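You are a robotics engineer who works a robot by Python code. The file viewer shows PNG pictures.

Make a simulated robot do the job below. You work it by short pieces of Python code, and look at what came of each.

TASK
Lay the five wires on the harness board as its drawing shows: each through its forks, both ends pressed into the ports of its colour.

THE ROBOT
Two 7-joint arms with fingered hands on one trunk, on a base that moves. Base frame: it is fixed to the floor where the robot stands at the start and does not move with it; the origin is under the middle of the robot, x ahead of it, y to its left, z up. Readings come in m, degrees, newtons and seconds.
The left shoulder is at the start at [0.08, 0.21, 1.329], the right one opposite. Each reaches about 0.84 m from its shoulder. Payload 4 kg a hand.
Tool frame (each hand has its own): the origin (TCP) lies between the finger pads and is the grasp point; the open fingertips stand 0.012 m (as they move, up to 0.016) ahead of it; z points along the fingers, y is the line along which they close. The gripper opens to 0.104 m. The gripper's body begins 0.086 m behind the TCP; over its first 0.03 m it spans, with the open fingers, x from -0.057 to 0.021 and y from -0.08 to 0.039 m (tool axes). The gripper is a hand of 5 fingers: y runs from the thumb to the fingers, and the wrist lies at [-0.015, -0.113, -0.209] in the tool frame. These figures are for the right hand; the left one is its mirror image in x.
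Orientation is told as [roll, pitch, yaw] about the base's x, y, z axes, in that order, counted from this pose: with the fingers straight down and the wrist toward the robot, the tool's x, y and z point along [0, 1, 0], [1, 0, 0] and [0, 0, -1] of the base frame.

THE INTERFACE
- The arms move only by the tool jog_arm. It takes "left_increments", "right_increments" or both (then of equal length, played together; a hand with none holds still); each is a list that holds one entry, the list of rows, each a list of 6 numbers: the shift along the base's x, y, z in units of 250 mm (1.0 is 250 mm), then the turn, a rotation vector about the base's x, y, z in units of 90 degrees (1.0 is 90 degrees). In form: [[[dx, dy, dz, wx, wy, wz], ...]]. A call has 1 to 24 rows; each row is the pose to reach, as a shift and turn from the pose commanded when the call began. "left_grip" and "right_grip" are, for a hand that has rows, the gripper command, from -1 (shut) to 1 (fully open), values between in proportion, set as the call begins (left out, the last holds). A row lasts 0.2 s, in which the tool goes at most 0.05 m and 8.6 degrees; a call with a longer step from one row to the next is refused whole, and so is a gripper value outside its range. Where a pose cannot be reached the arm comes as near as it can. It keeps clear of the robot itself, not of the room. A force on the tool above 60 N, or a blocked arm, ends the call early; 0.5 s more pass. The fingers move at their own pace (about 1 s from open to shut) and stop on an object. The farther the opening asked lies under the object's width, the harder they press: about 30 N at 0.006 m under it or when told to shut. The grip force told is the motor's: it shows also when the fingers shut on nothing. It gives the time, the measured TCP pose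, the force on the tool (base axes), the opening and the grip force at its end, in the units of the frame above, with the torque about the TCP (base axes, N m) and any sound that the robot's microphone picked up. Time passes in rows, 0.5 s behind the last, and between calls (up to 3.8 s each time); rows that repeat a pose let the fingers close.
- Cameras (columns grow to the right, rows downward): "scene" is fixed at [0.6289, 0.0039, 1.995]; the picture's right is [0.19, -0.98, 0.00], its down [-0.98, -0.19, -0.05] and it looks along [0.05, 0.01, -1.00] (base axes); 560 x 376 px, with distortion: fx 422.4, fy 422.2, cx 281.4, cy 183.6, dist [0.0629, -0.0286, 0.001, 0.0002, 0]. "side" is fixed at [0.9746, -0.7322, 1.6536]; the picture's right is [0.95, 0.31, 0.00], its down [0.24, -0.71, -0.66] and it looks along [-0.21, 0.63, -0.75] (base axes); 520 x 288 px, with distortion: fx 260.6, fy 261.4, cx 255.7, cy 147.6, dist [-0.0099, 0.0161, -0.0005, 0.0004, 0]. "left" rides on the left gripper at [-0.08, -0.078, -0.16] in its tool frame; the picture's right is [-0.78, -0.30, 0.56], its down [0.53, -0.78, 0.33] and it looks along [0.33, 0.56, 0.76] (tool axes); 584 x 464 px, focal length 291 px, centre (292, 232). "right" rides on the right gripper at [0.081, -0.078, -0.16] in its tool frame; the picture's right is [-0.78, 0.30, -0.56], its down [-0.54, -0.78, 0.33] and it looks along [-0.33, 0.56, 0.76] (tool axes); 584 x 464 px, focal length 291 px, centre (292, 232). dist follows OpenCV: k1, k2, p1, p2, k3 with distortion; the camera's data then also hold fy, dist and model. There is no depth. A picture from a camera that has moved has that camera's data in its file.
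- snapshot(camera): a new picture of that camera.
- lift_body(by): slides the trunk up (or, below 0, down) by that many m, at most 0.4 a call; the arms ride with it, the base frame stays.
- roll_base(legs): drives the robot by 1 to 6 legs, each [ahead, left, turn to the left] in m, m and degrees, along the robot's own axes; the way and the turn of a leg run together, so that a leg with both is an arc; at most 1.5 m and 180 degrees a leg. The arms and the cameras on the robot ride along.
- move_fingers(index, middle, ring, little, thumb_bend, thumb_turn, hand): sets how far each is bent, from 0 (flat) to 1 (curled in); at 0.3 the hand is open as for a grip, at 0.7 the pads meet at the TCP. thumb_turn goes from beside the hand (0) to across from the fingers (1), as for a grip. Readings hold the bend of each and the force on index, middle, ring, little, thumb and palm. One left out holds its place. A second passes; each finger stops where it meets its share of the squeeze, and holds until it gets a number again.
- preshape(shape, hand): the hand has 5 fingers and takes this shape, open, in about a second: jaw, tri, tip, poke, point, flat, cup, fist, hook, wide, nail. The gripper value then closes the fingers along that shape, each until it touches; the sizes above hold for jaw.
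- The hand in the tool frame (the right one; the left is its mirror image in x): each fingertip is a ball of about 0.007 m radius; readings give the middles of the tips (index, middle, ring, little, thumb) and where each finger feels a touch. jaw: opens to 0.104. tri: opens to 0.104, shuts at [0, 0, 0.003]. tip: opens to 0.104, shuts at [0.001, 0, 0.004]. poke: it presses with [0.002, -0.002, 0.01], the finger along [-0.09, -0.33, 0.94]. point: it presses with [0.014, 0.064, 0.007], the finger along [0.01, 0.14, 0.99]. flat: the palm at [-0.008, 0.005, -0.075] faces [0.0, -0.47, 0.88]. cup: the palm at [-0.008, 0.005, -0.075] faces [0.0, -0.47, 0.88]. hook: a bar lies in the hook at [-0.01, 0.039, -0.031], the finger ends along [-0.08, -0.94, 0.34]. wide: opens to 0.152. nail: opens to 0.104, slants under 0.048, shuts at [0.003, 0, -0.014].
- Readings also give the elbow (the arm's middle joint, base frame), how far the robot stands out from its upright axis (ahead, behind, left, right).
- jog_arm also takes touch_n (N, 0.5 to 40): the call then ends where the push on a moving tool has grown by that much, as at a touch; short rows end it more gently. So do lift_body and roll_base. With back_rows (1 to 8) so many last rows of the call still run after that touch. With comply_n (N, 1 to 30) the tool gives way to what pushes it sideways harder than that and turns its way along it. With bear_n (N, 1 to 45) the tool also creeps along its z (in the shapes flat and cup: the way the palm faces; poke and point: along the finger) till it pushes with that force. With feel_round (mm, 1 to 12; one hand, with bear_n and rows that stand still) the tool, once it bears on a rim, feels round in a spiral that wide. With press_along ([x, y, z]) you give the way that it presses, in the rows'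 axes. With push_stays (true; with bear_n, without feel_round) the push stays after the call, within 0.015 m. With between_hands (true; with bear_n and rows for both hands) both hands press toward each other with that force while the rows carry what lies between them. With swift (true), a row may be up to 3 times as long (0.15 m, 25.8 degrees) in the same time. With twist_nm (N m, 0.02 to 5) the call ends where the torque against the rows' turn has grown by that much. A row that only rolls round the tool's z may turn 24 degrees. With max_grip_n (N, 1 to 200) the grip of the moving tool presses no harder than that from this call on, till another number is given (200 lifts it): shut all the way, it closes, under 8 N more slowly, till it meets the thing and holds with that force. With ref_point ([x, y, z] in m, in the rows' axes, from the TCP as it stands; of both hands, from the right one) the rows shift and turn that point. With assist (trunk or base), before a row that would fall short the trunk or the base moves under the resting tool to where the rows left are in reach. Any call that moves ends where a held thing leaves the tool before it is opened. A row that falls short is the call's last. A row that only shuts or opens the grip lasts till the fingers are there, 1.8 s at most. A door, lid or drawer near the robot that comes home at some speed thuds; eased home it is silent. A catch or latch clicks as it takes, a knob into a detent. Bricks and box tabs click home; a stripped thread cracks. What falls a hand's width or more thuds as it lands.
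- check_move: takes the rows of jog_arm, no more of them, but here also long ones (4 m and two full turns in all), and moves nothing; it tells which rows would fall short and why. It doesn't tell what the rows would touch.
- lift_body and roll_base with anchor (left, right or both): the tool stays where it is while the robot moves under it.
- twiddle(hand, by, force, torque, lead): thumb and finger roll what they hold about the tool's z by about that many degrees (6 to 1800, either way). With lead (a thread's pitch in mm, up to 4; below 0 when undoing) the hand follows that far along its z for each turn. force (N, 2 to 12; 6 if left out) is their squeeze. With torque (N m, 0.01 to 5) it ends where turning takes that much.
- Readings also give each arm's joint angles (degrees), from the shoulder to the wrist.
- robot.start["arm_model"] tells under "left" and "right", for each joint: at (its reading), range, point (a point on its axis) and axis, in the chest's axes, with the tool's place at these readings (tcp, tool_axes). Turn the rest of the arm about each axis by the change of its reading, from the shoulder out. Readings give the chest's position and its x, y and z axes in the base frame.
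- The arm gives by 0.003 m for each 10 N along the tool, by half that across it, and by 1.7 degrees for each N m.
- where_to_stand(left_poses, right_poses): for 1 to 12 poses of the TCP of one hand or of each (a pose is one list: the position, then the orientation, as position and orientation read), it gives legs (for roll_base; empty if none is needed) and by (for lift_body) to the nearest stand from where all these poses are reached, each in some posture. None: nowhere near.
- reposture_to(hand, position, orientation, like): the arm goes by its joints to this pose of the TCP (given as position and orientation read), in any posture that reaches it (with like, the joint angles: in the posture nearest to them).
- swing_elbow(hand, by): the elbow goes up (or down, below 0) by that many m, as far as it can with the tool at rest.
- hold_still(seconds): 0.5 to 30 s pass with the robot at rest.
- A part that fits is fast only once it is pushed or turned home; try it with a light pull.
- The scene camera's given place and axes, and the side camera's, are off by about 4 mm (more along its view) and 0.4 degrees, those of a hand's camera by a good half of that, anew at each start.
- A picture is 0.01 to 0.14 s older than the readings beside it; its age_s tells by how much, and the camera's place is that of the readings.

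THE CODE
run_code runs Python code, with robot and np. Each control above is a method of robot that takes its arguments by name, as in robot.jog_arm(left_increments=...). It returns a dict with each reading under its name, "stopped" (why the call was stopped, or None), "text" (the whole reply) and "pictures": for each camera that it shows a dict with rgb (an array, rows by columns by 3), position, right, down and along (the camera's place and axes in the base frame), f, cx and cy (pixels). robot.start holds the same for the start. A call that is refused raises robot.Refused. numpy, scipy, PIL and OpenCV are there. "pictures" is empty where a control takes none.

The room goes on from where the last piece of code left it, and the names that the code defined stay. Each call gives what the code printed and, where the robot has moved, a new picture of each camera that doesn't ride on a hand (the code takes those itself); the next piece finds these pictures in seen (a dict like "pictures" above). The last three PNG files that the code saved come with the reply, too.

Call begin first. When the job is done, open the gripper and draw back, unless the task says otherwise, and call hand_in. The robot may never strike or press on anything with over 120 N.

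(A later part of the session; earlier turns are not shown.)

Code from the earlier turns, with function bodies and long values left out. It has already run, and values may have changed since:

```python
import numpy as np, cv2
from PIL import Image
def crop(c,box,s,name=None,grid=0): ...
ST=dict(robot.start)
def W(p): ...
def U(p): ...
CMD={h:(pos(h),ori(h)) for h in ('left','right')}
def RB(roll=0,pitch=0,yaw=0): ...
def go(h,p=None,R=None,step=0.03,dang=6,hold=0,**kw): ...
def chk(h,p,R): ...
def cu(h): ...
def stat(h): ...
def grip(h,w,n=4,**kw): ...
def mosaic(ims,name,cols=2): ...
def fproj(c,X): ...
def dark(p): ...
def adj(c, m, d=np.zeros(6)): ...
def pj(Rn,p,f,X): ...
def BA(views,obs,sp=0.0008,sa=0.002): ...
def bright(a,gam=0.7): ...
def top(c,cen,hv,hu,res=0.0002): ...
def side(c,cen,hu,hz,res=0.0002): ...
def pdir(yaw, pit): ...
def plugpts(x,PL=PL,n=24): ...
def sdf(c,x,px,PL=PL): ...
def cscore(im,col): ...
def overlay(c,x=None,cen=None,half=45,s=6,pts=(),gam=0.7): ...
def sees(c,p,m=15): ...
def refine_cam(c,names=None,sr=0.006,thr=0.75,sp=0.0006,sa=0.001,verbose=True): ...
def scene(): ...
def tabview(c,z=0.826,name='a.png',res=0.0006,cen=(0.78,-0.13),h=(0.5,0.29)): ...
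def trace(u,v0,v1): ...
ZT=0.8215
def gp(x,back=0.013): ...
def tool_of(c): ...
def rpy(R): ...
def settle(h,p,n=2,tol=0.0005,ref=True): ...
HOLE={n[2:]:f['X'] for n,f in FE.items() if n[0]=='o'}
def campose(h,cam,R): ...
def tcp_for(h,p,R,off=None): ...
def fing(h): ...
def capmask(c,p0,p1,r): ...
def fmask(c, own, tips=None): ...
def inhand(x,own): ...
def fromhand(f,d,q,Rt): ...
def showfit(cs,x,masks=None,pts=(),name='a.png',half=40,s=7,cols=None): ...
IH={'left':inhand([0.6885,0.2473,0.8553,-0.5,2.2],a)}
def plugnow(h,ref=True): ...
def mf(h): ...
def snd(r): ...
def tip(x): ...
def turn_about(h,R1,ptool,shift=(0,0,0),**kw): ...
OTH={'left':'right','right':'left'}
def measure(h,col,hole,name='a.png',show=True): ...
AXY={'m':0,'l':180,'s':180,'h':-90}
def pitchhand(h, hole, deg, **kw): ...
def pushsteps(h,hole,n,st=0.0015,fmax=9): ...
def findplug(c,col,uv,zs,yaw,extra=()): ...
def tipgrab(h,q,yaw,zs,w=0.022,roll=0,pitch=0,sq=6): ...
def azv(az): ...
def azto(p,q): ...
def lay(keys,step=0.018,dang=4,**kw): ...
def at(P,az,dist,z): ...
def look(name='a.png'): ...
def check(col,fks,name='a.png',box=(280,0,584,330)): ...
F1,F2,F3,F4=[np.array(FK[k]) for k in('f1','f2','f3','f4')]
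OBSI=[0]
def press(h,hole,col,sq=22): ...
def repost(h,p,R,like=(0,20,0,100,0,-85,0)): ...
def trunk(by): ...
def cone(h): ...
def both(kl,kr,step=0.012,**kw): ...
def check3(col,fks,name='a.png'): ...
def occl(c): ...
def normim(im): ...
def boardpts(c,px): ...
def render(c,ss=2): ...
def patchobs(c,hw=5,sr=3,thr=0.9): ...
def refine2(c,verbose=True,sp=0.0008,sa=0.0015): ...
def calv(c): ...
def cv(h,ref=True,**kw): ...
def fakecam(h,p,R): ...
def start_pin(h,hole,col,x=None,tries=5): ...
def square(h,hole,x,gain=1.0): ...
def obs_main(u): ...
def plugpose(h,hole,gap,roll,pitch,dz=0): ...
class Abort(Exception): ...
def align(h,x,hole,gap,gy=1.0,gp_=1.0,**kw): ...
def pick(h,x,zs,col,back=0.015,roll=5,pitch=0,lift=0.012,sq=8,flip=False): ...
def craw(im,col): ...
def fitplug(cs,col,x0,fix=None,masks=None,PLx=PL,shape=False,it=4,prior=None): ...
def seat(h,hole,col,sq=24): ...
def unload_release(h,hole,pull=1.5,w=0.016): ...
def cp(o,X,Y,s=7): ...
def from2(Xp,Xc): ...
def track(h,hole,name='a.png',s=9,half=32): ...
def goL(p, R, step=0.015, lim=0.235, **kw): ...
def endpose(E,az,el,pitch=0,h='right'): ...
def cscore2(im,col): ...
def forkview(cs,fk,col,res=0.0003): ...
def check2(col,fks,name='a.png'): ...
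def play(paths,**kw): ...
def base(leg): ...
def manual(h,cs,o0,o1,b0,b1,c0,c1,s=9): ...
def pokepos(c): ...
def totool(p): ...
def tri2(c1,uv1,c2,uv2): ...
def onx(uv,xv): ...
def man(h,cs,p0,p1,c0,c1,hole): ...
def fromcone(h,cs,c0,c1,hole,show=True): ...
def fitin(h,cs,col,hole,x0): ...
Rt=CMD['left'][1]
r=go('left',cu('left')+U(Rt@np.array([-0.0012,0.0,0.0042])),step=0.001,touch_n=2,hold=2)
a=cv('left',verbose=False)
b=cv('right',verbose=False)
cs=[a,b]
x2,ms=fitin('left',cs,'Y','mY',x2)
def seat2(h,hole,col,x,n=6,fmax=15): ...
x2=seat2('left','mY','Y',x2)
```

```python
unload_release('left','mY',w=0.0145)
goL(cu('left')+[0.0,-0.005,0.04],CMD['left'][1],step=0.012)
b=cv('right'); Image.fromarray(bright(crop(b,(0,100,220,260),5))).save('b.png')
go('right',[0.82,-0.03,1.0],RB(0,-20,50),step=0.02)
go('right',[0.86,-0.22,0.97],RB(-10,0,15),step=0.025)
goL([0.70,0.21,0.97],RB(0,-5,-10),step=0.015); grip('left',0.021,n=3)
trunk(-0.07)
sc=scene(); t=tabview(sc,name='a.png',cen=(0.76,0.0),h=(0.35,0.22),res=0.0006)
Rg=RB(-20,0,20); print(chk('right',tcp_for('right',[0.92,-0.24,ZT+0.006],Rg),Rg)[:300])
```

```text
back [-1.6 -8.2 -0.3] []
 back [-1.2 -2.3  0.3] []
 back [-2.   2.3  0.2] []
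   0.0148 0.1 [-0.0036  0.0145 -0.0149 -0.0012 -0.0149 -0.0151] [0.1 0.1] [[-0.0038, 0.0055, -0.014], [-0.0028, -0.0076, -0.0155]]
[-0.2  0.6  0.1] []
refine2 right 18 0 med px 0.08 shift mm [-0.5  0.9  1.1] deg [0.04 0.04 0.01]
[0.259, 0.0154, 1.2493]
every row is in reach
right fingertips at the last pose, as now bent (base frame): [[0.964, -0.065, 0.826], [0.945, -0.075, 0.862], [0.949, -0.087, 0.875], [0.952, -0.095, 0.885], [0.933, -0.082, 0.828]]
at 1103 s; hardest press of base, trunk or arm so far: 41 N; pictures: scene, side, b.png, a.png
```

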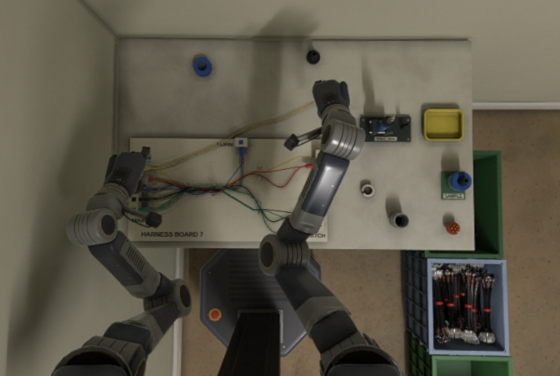

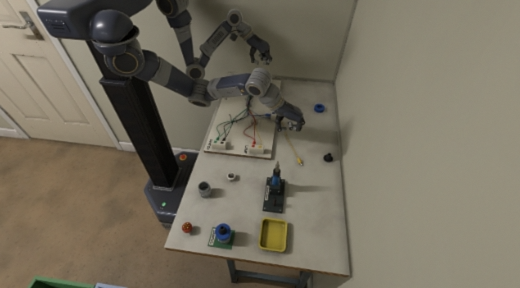

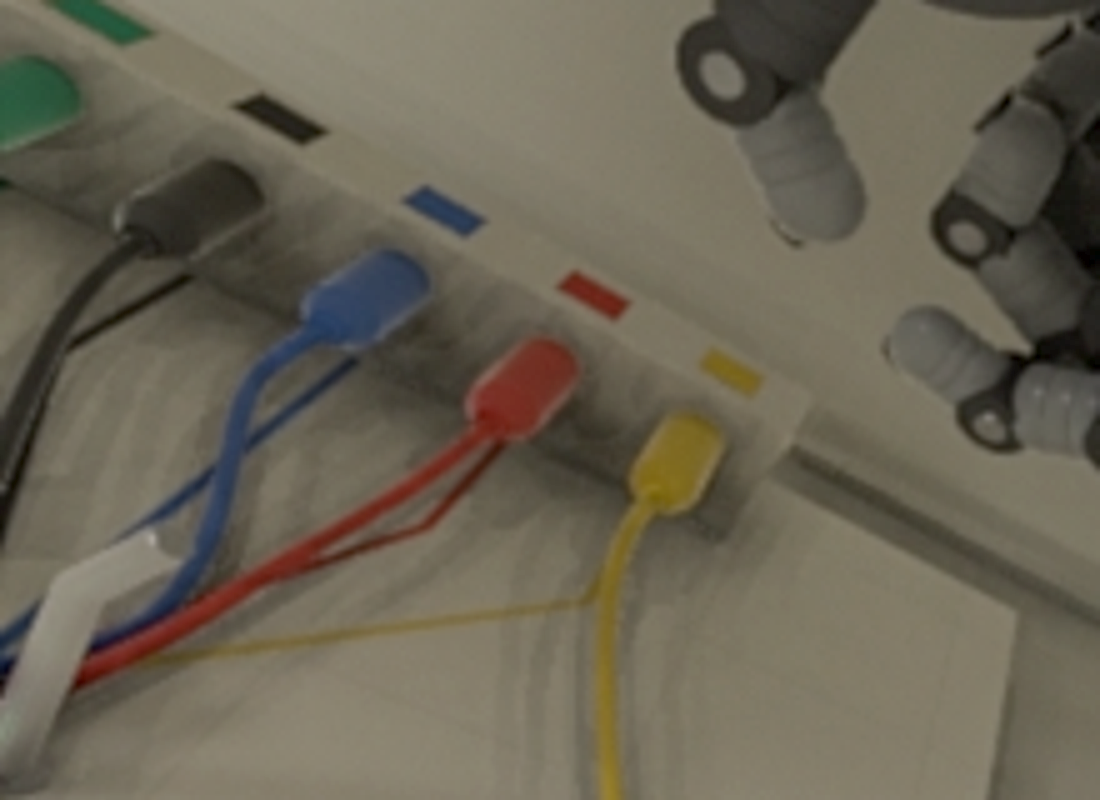

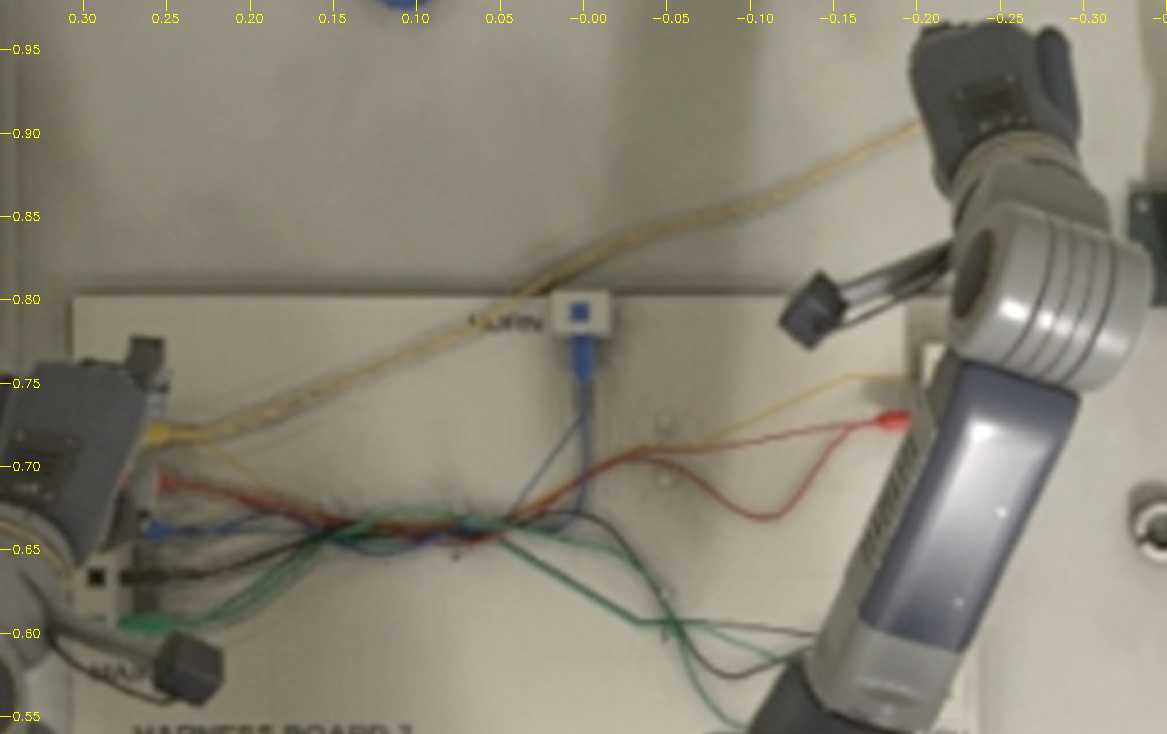

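```python
Rg=RB(-12,0,20); r=go('right',tcp_for('right',[0.917,-0.236,ZT+0.036],Rg),Rg,step=0.012,touch_n=4,hold=1); stat('right')
b=cv('right'); uv=fproj(b,W(np.array([0.925,-0.250,ZT+0.0057]))[None])[0]; print(uv)
x=findplug(b,'Y',uv,ZT,200); mosaic([bright(b['rgb']),overlay(b,x,half=50,s=5)],'a.png')
```

```text
right uvz [ 0.9165 -0.2437  0.8431] cmd [ 0.9196 -0.2417  0.844 ] rpy [-12.2   0.   20.2] F [ 0.8 -0.3 -0.1] open 0.0197 gf 0.0 elbow [ 0.517 -0.153  1.027] J [-21.2, 44.4, 47.5, 59.2, -14.4, -56.8, -47.0]
no features
[280.8692 291.484 ]
Y [  0.9218  -0.2398   0.8272 200.1301  -0.0045]
at 1109 s; hardest press of base, trunk or arm so far: 41 N; pictures: scene, side, a.png
```

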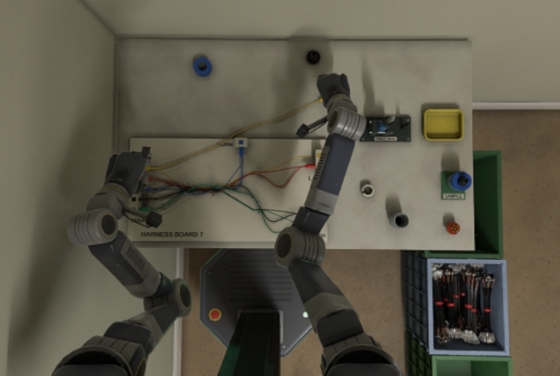

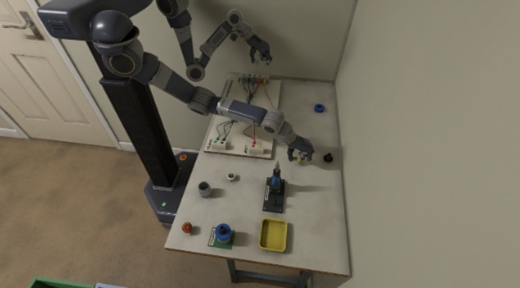

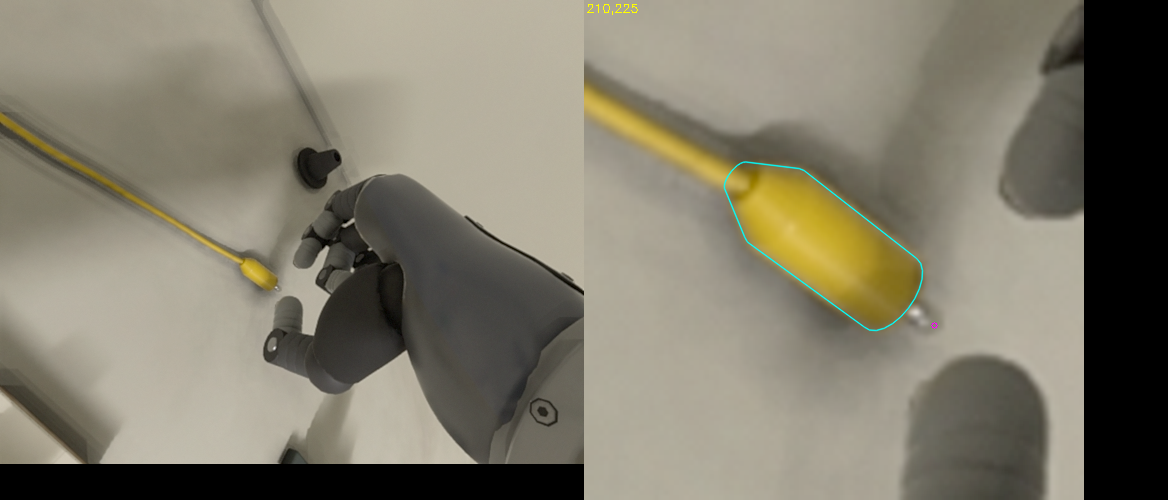

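```python
ims=pick('right',x,ZT,'Y',back=0.015,roll=12); mosaic(ims,'a.png',2); print(cone('right'))
A=HOLE['mY']-[0,0.029,0]; print(np.linalg.norm(cone('right')-A),azto(A,cone('right')),azto(A,F1))
```

```text
settle right err mm [-0.4 -1.   0. ] [-12.1   0.   20.2]
 plug [  0.9219  -0.2409   0.8272 199.1085   0.0145] offset mm [-0.4 -0.2  0. ]
STOPPED: stopped in row 7 (right hand): the force on the tool changed by as much as was asked; the commanded pose now lies on the row's line, as far along as the tool got
 tips over surface [ 0.9174 -0.2261  0.0078]
   0.0085 4.8 [ 0.0035  0.0096 -0.0152  0.0028 -0.0131 -0.0161] [6.2 3.8] [[0.0037, 0.008, -0.0115], [0.0031, -0.0069, -0.0156]]
   0.0068 4.8 [ 0.0038  0.0099 -0.0136  0.0027 -0.013  -0.015 ] [3.7 3.8] [[0.0041, 0.005, -0.0126], [0.0028, -0.0073, -0.0144]]
   0.0065 7.7 [ 0.0041  0.0087 -0.0141  0.0038 -0.0116 -0.0155] [6.1 6.1] [[0.0043, 0.0045, -0.0115], [0.0038, -0.0074, -0.0134]]
right uvz [ 0.9188 -0.2334  0.8233] cmd [ 0.9199 -0.2318  0.8249] rpy [-12.2   0.1  20.2] F [-0.6  0.8  0. ] open 0.0065 gf 7.7 elbow [ 0.512 -0.154  1.022] J [-21.1, 43.6, 46.6, 55.5, -14.4, -52.8, -45.3]
[ 0.9119 -0.2139  0.8374]
0.4926506041850531 23.29570966484743 -30.547782111733557
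at 1119 s; hardest press of base, trunk or arm so far: 41 N; pictures: scene, side, a.png
```

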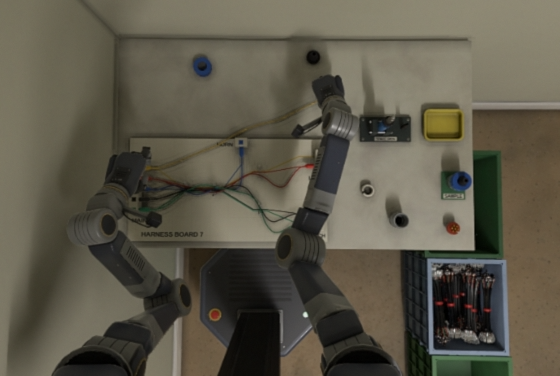

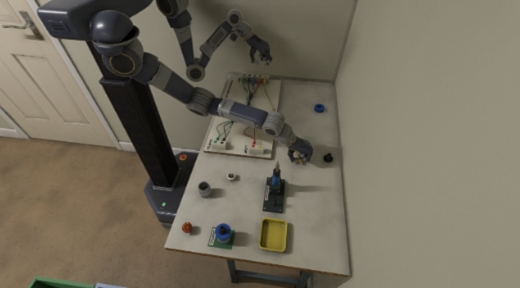

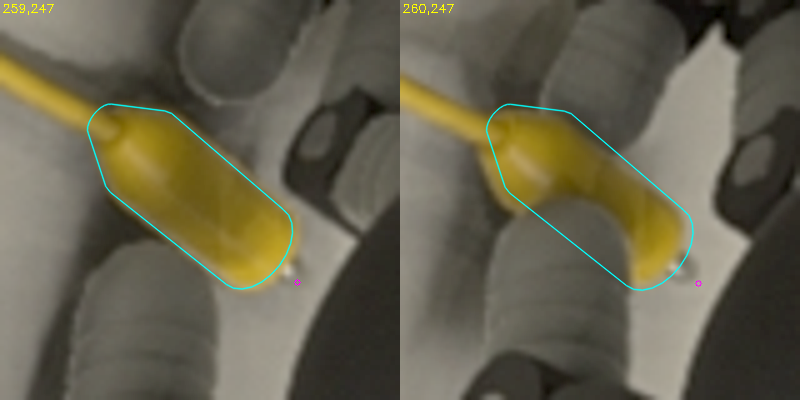

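```python
r=lay([(at(A,23,0.477,0.90),20,12),(at(A,23,0.458,0.98),20,22)],touch_n=3); print(r['stopped']); fing('right')
trunk(0.07)
goL([0.665,0.215,0.96],RB(0,-15,-15),step=0.015)
r=lay([(at(A,20,0.422,1.08),17,32),(at(A,10,0.358,1.18),10,40)],touch_n=3); print(r['stopped']); fing('right')
base([-0.078,-0.02,0])
for az_,yw in((-15,0),(-30,-5),(-30,-15)): print(chk('right',*endpose(at(A,az_,0.358,1.18),yw,40))[:220])
a,b=check3('Y',['f1'])
```

```text
None
   0.0061 8.1 [ 0.0041  0.0087 -0.0141  0.0039 -0.0123 -0.0153] [6.9 7.2] [[0.0039, 0.005, -0.0118], [0.0042, -0.0065, -0.0137]]
[0.2583, 0.016, 1.3165]
None
   0.0061 7.4 [ 0.0041  0.0087 -0.0141  0.0039 -0.0123 -0.0153] [6.5 6.9] [[0.0027, 0.0044, -0.0118], [0.0039, -0.0068, -0.0121]]
base [ 0.1774 -0.0499  0.    ] 10.5
left uvz [0.6655 0.2153 0.9593] cmd [0.6655 0.2153 0.9593] rpy [ -0.1 -14.9 -14.8] F [0.  0.  0.8] open 0.021 gf 0.0 elbow [0.259 0.148 1.016] J [-8.9, 4.4, 34.0, 105.2, 31.1, -68.7, -41.9]
right uvz [ 0.784  -0.1387  1.1817] cmd [ 0.784  -0.1387  1.1817] rpy [-44.9   0.2   9.7] F [ 0.4 -0.2 -0.1] open 0.0065 gf 8.1 elbow [ 0.424 -0.082  1.141] J [-45.0, 58.2, 23.6, 74.2, -64.4, -85.4, -21.4]
every row is in reach
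right fingertips at the last pose, as now bent (base frame): [[0.645, -0.003, 1.187], [0.63, 0.018, 1.227], [0.63, 0.01, 1.243], [0.629, 0.004, 1.255], [0.625, -0.007, 1.188]]
every row is in reach
right fingertips at the last pose, as now bent (base frame): [[0.553, 0.015, 1.187], [0.54, 0.038, 1.227], [0.539, 0.03, 1.243], [0.537, 0.024, 1.255], [0.532, 0.013, 1.188]]
every row is in reach
right fingertips at the last pose, as now bent (base frame): [[0.551, 0.014, 1.187], [0.542, 0.038, 1.227], [0.54, 0.03, 1.243], [0.537, 0.025, 1.255], [0.53, 0.015, 1.188]]
at 1142 s; hardest press of base, trunk or arm so far: 41 N; pictures: scene, side, a.png
```

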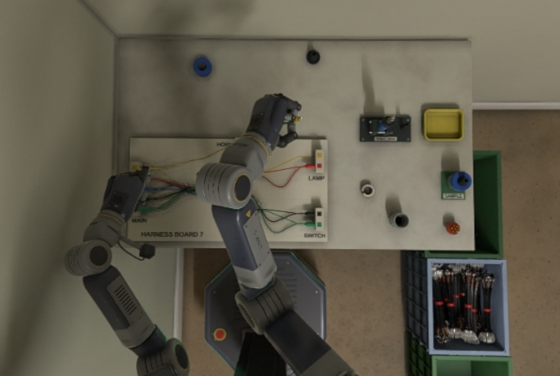

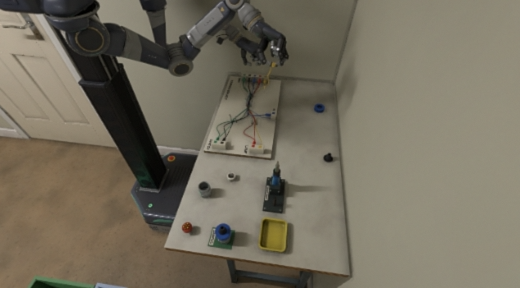

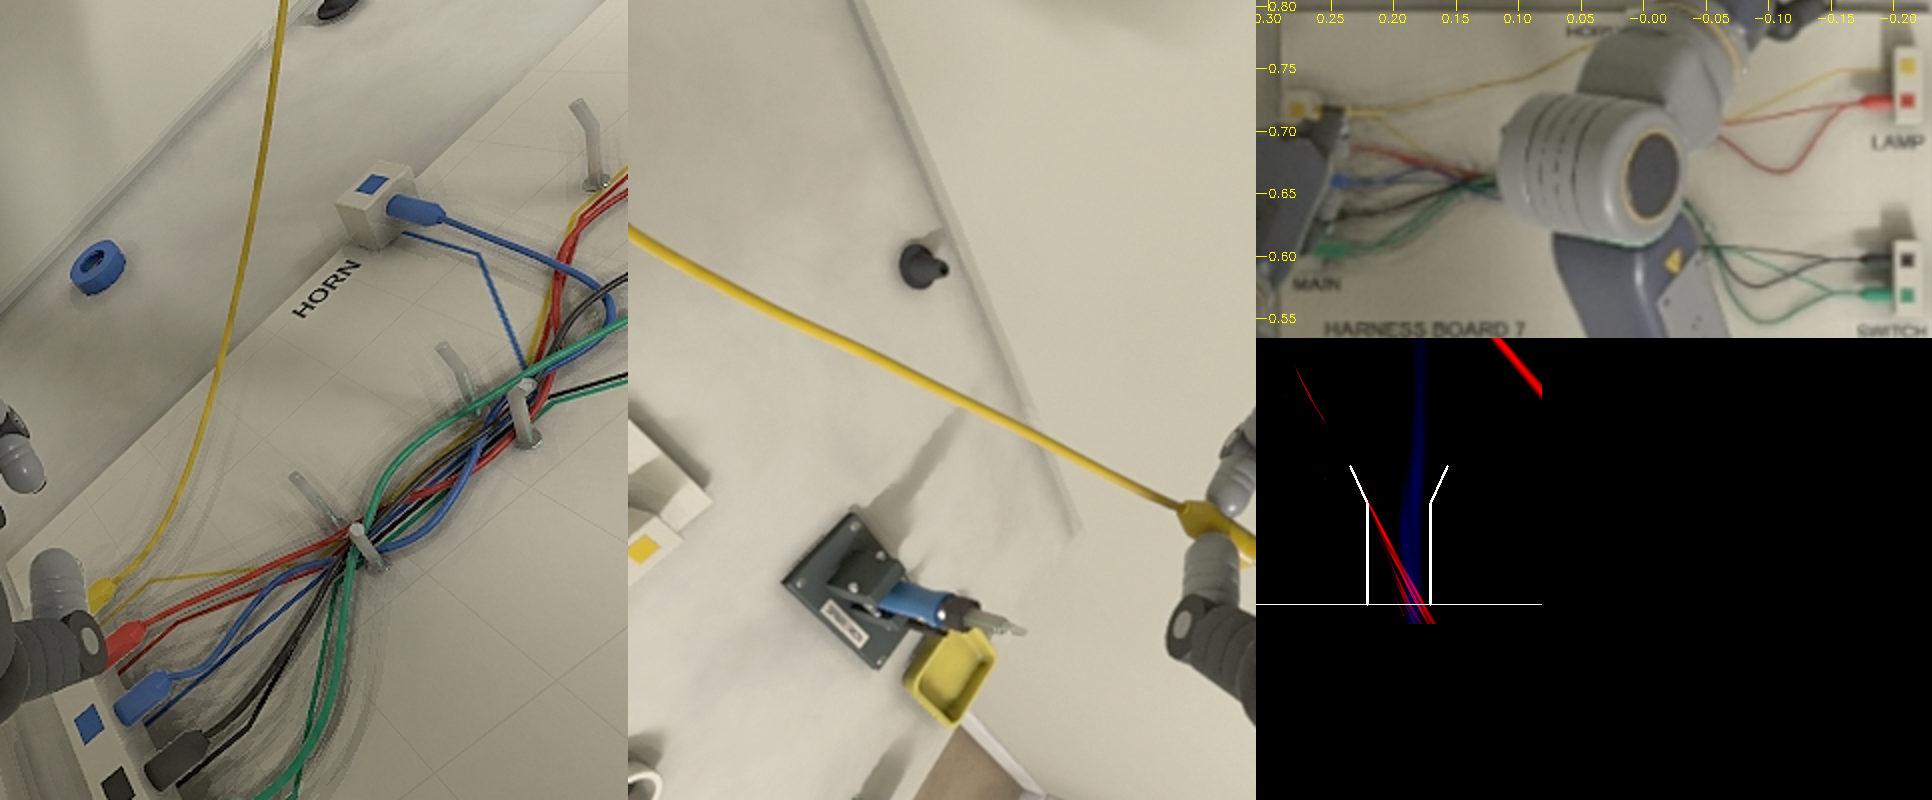

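```python
r=lay([(at(A,-12,0.352,1.187),0,40),(at(A,-34,0.349,1.188),-10,40)],touch_n=3); print(r['stopped']); fing('right'); stat('right')
OO=[((0.665,0.215,0.96),RB(0,-15,-15)),((0.75,0.19,0.96),RB(-3,0,-22))]; OBSI[0]=0
a,b=check2('Y',['f1']); stat('left')
```

```text
None
   0.0057 7.8 [ 0.005   0.0073 -0.0139  0.0045 -0.0119 -0.0154] [6.5 6.7] [[0.0037, 0.0042, -0.0118], [0.002, -0.0066, -0.0116]]
right uvz [ 0.5194 -0.0754  1.1894] cmd [ 0.5193 -0.0742  1.1881] rpy [-45.2  -0.2  -9.6] F [ 0.1 -0.3 -0.3] open 0.0057 gf 7.8 elbow [ 0.239 -0.024  1.132] J [-91.1, 55.4, 39.6, 94.0, -105.8, -108.9, -7.7]
left uvz [0.749  0.1887 0.9623] cmd [0.75 0.19 0.96] rpy [ -2.9   0.5 -22.3] F [0.5 0.4 0.6] open 0.021 gf 0.1 elbow [0.4   0.14  1.055] J [-5.2, 32.3, 27.1, 80.6, 12.3, -84.1, -41.5]
at 1156 s; hardest press of base, trunk or arm so far: 41 N; pictures: scene, side, a.png
```

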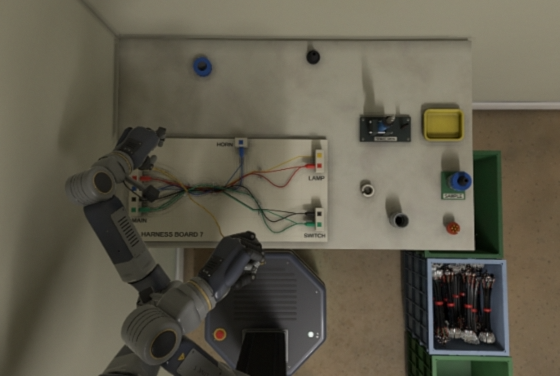

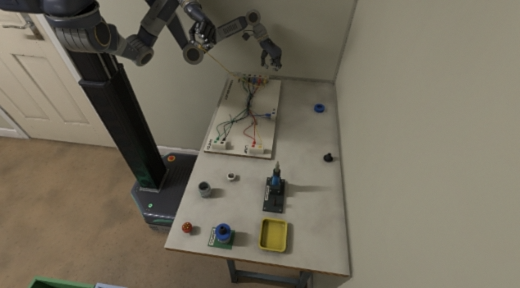

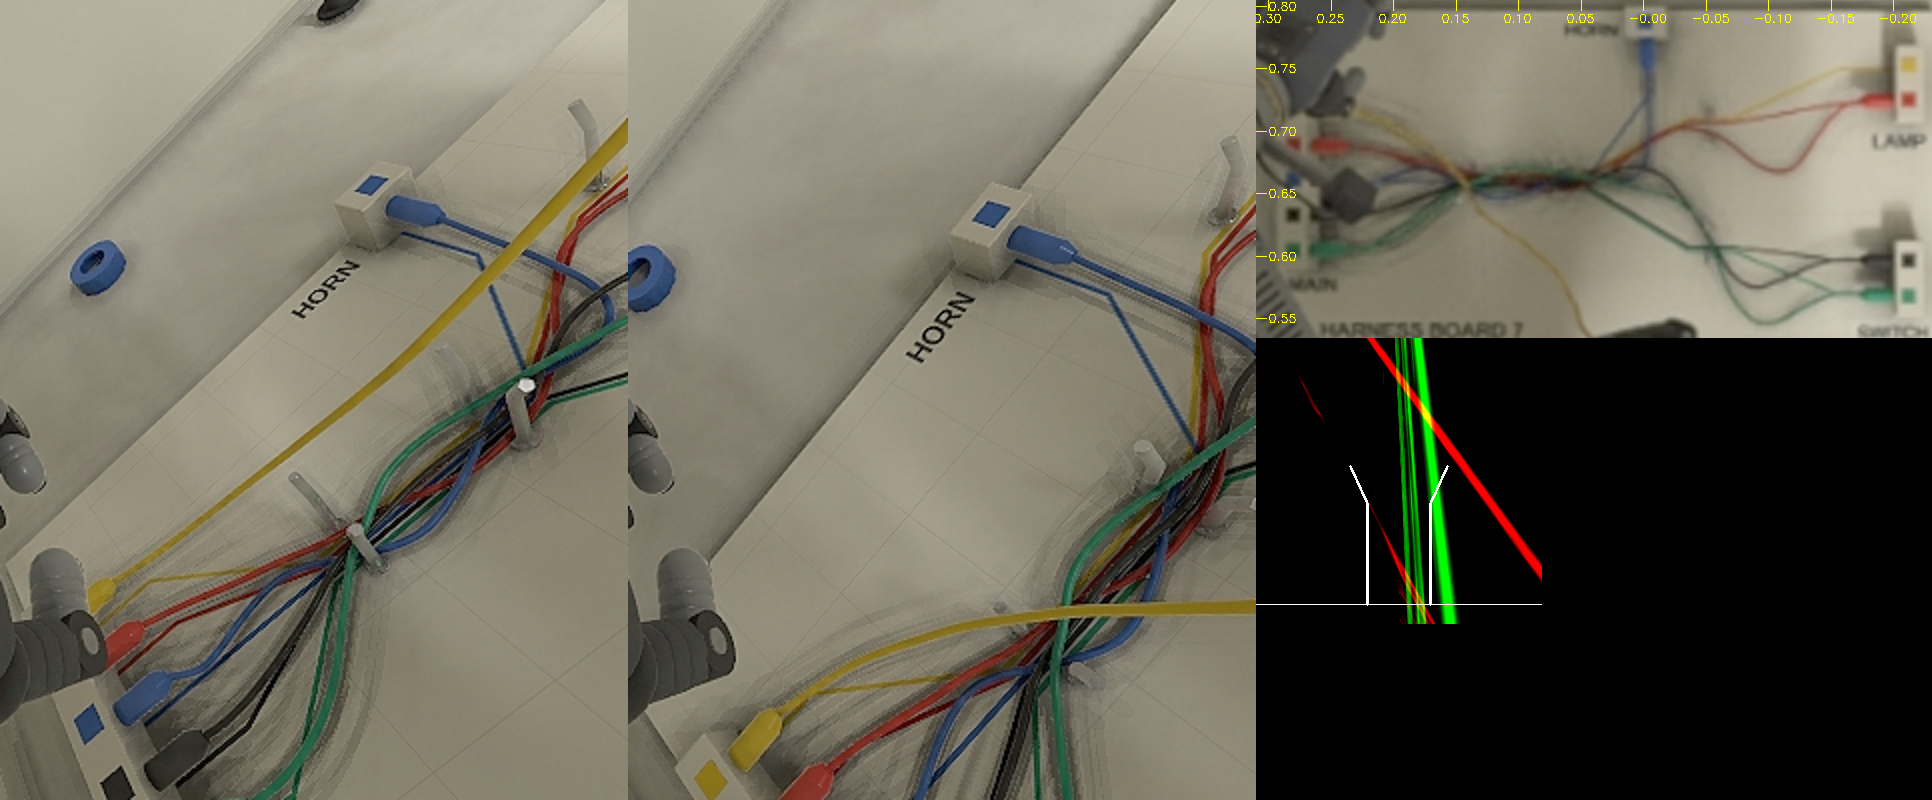

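```python
k=(at(A,-40,0.348,1.172),-8,38); print(chk('right',*endpose(*k))[:200])
r=lay([k],step=0.01); fing('right'); stat('right')
a,b=check2('Y',['f1'])
```

```text
every row is in reach
right fingertips at the last pose, as now bent (base frame): [[0.5, 0.049, 1.178], [0.489, 0.071, 1.219], [0.487, 0.062, 1.235], [0.486, 0.057, 1.247], [0.48, 0.049, 1.179]]
   0.0057 8.3 [ 0.005   0.0073 -0.0139  0.0045 -0.0119 -0.0154] [6.5 6.6] [[0.0035, 0.0042, -0.0113], [0.0034, -0.0069, -0.0115]]
right uvz [ 0.4894 -0.0514  1.1715] cmd [ 0.4915 -0.0515  1.1713] rpy [-43.   -0.1  -7.9] F [ 0.  -0.4 -0.7] open 0.0057 gf 8.3 elbow [ 0.215 -0.029  1.127] J [-97.1, 53.2, 40.0, 94.3, -104.2, -111.9, -2.5]
at 1159 s; hardest press of base, trunk or arm so far: 41 N; pictures: scene, side, a.png
```

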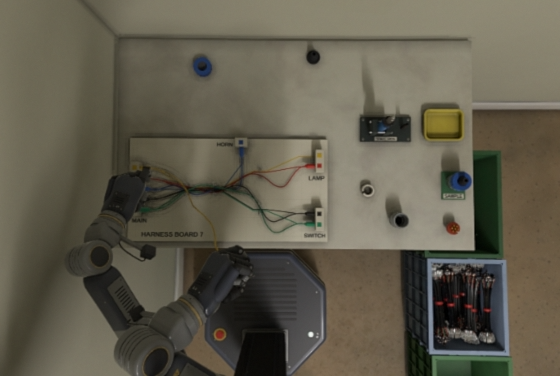

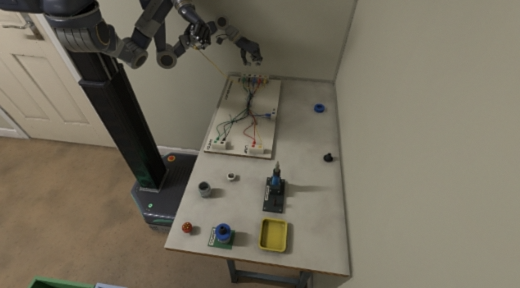

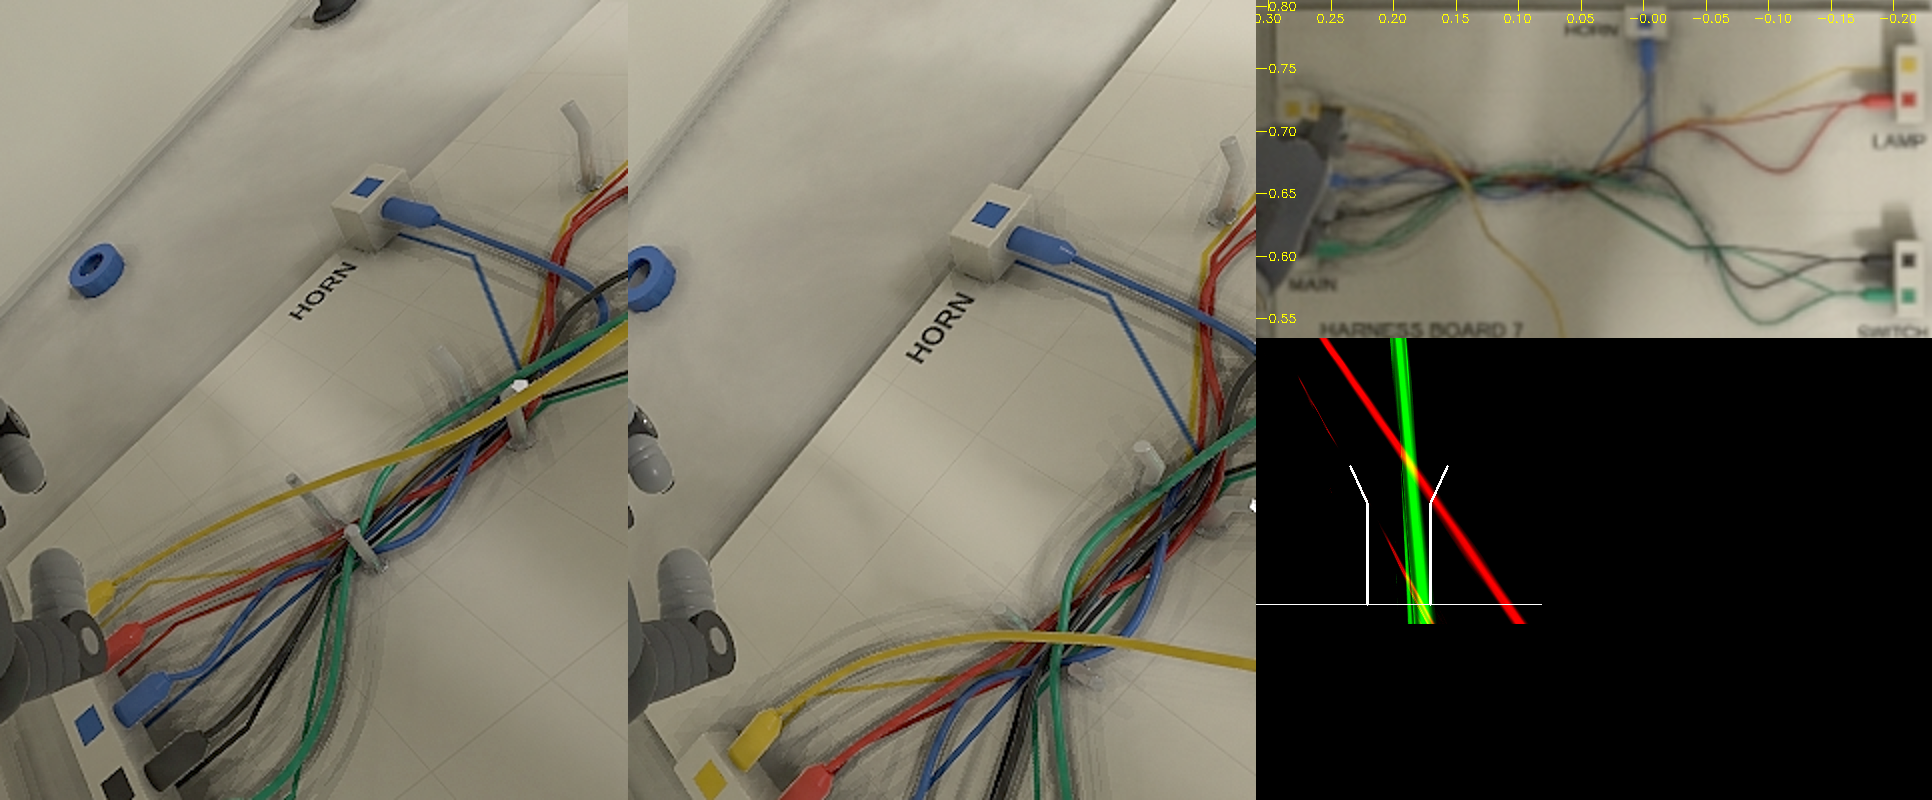

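```python
r=lay([(at(A,-38,0.338,1.155),-6,36),(at(A,-33,0.325,1.145),-4,36)],step=0.008); fing('right'); stat('right')
a,b=check2('Y',['f1'])
```

```text
0.0056 7.9 [ 0.0032  0.0084 -0.0139  0.0045 -0.0119 -0.0154] [6.1 5.9] [[0.0031, 0.0041, -0.0117], [0.002, -0.0058, -0.0117]]
right uvz [ 0.5389 -0.0572  1.1422] cmd [ 0.5398 -0.0575  1.1435] rpy [-41.    0.1  -3.9] F [-0.2  0.3  0.3] open 0.0056 gf 7.9 elbow [ 0.233 -0.036  1.117] J [-92.7, 50.8, 43.9, 94.6, -95.7, -103.3, -2.4]
at 1164 s; hardest press of base, trunk or arm so far: 41 N; pictures: scene, side, a.png
```

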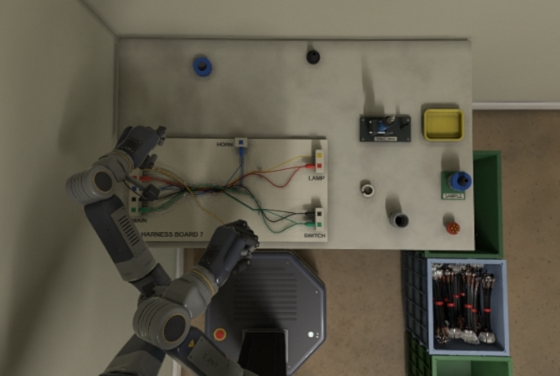

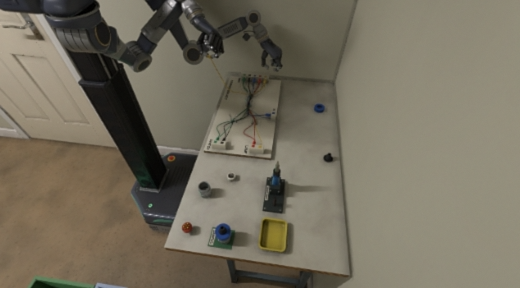

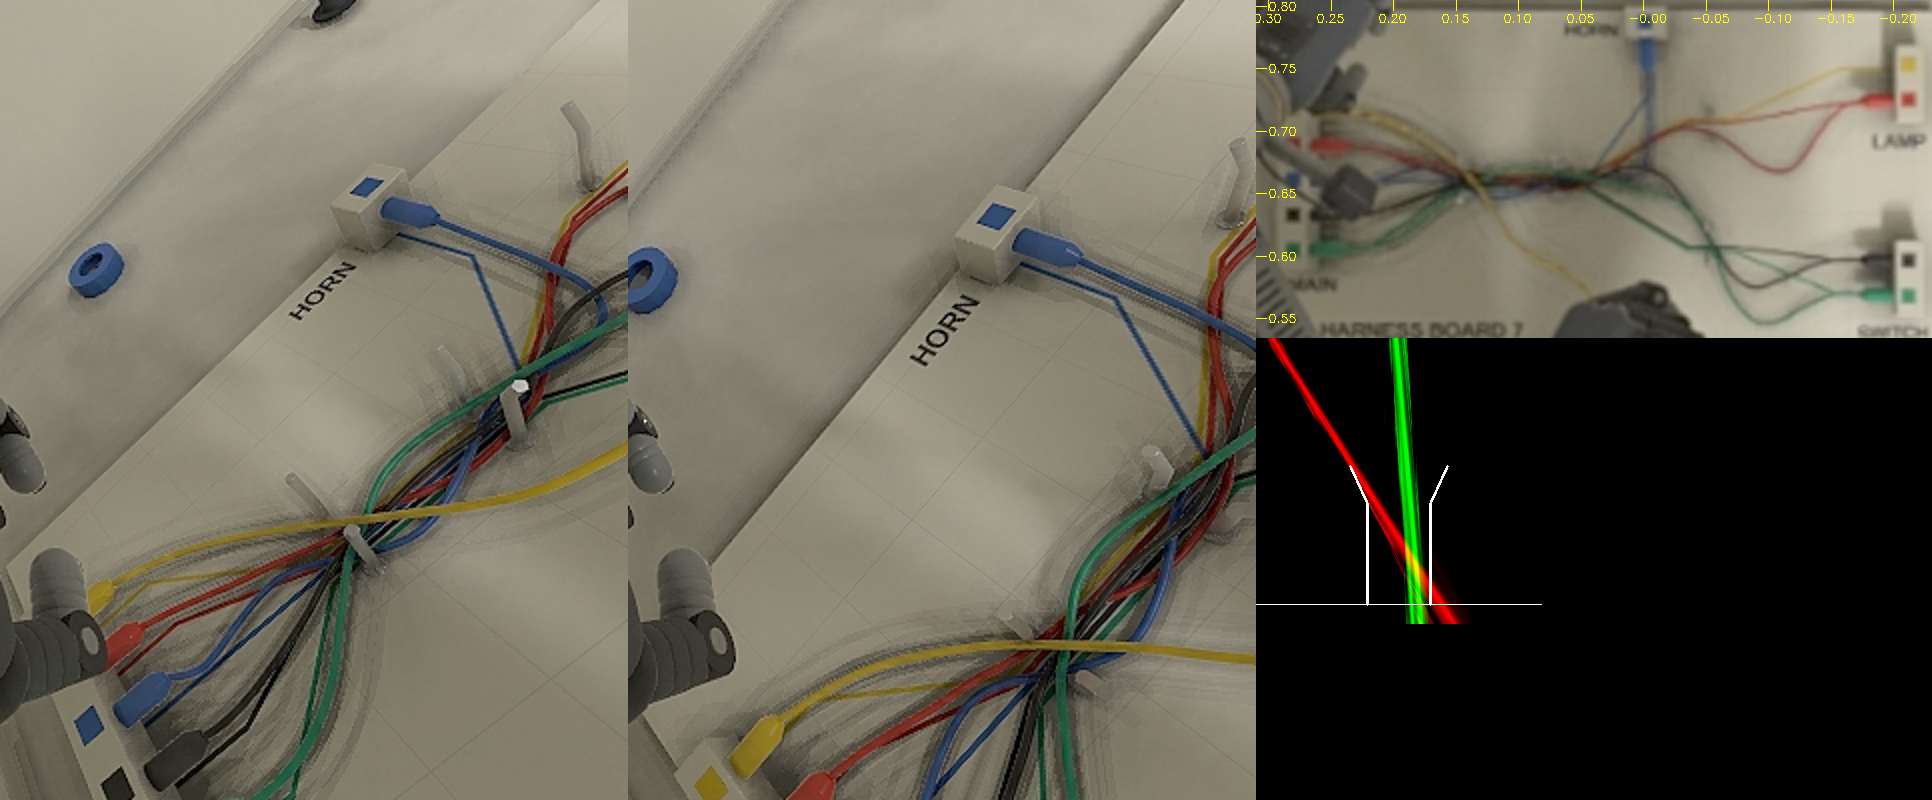

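```python
r=lay([(at(F1,-22,0.212,1.156),-3,38),(at(F1,-10,0.212,1.160),0,40)],step=0.01); fing('right'); stat('right')
OO=[((0.668,0.20,0.94),RB(0,-20,-18)),((0.745,0.17,0.95),RB(-5,0,-28))]
a,b=check2('Y',['f1','f2'])
```

```text
0.0052 7.8 [ 0.0032  0.0084 -0.0139  0.0017 -0.0119 -0.0151] [5.7 5.7] [[0.0026, 0.0041, -0.011], [0.002, -0.0065, -0.0114]]
right uvz [ 0.6263 -0.0878  1.1602] cmd [ 0.6257 -0.0885  1.1601] rpy [-45.1  -0.1  -0.2] F [-0.2  0.5  0. ] open 0.0052 gf 7.8 elbow [ 0.286 -0.023  1.138] J [-80.1, 54.8, 44.5, 89.4, -92.9, -92.0, -11.3]
at 1168 s; hardest press of base, trunk or arm so far: 41 N; pictures: scene, side, a.png
```

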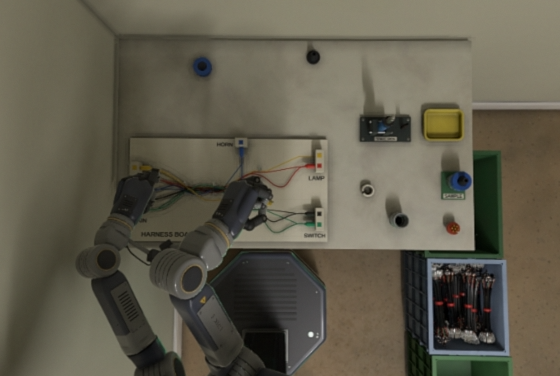

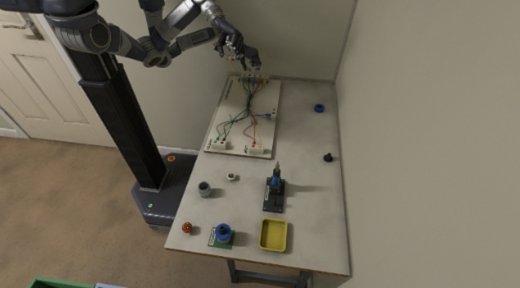

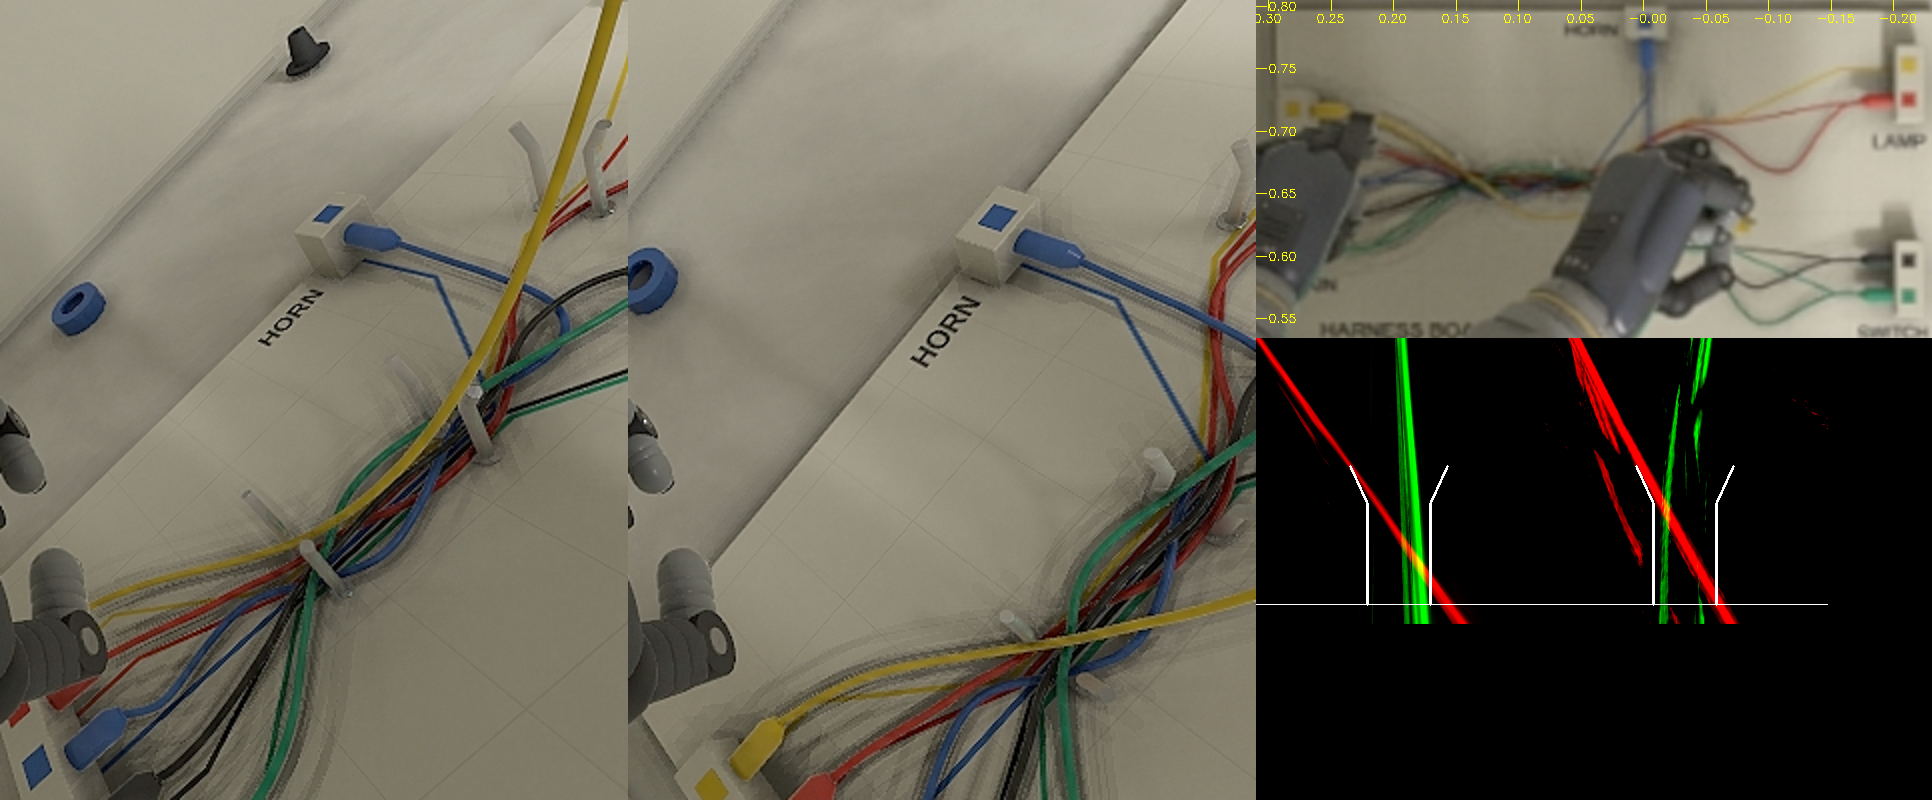

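```python
r=lay([(at(F1,10,0.213,1.160),8,40)],step=0.01); fing('right'); stat('right')
a,b=check2('Y',['f1','f2'])
xx,c=plugnow('right'); Image.fromarray(overlay(c,xx,half=40,s=6)).save('b.png')
```

```text
0.0052 7.8 [ 0.0032  0.0084 -0.0139  0.0025 -0.0122 -0.0152] [5.8 5.9] [[0.0028, 0.0037, -0.0108], [0.0023, -0.0073, -0.01]]
right uvz [ 0.7017 -0.0892  1.1593] cmd [ 0.7028 -0.0891  1.1601] rpy [-44.7  -0.2   8. ] F [-0.1 -0.3 -0.9] open 0.0052 gf 7.8 elbow [ 0.326 -0.025  1.146] J [-70.5, 57.8, 44.7, 83.0, -84.6, -81.6, -17.3]
at 1172 s; hardest press of base, trunk or arm so far: 41 N; pictures: scene, side, a.png, b.png
```

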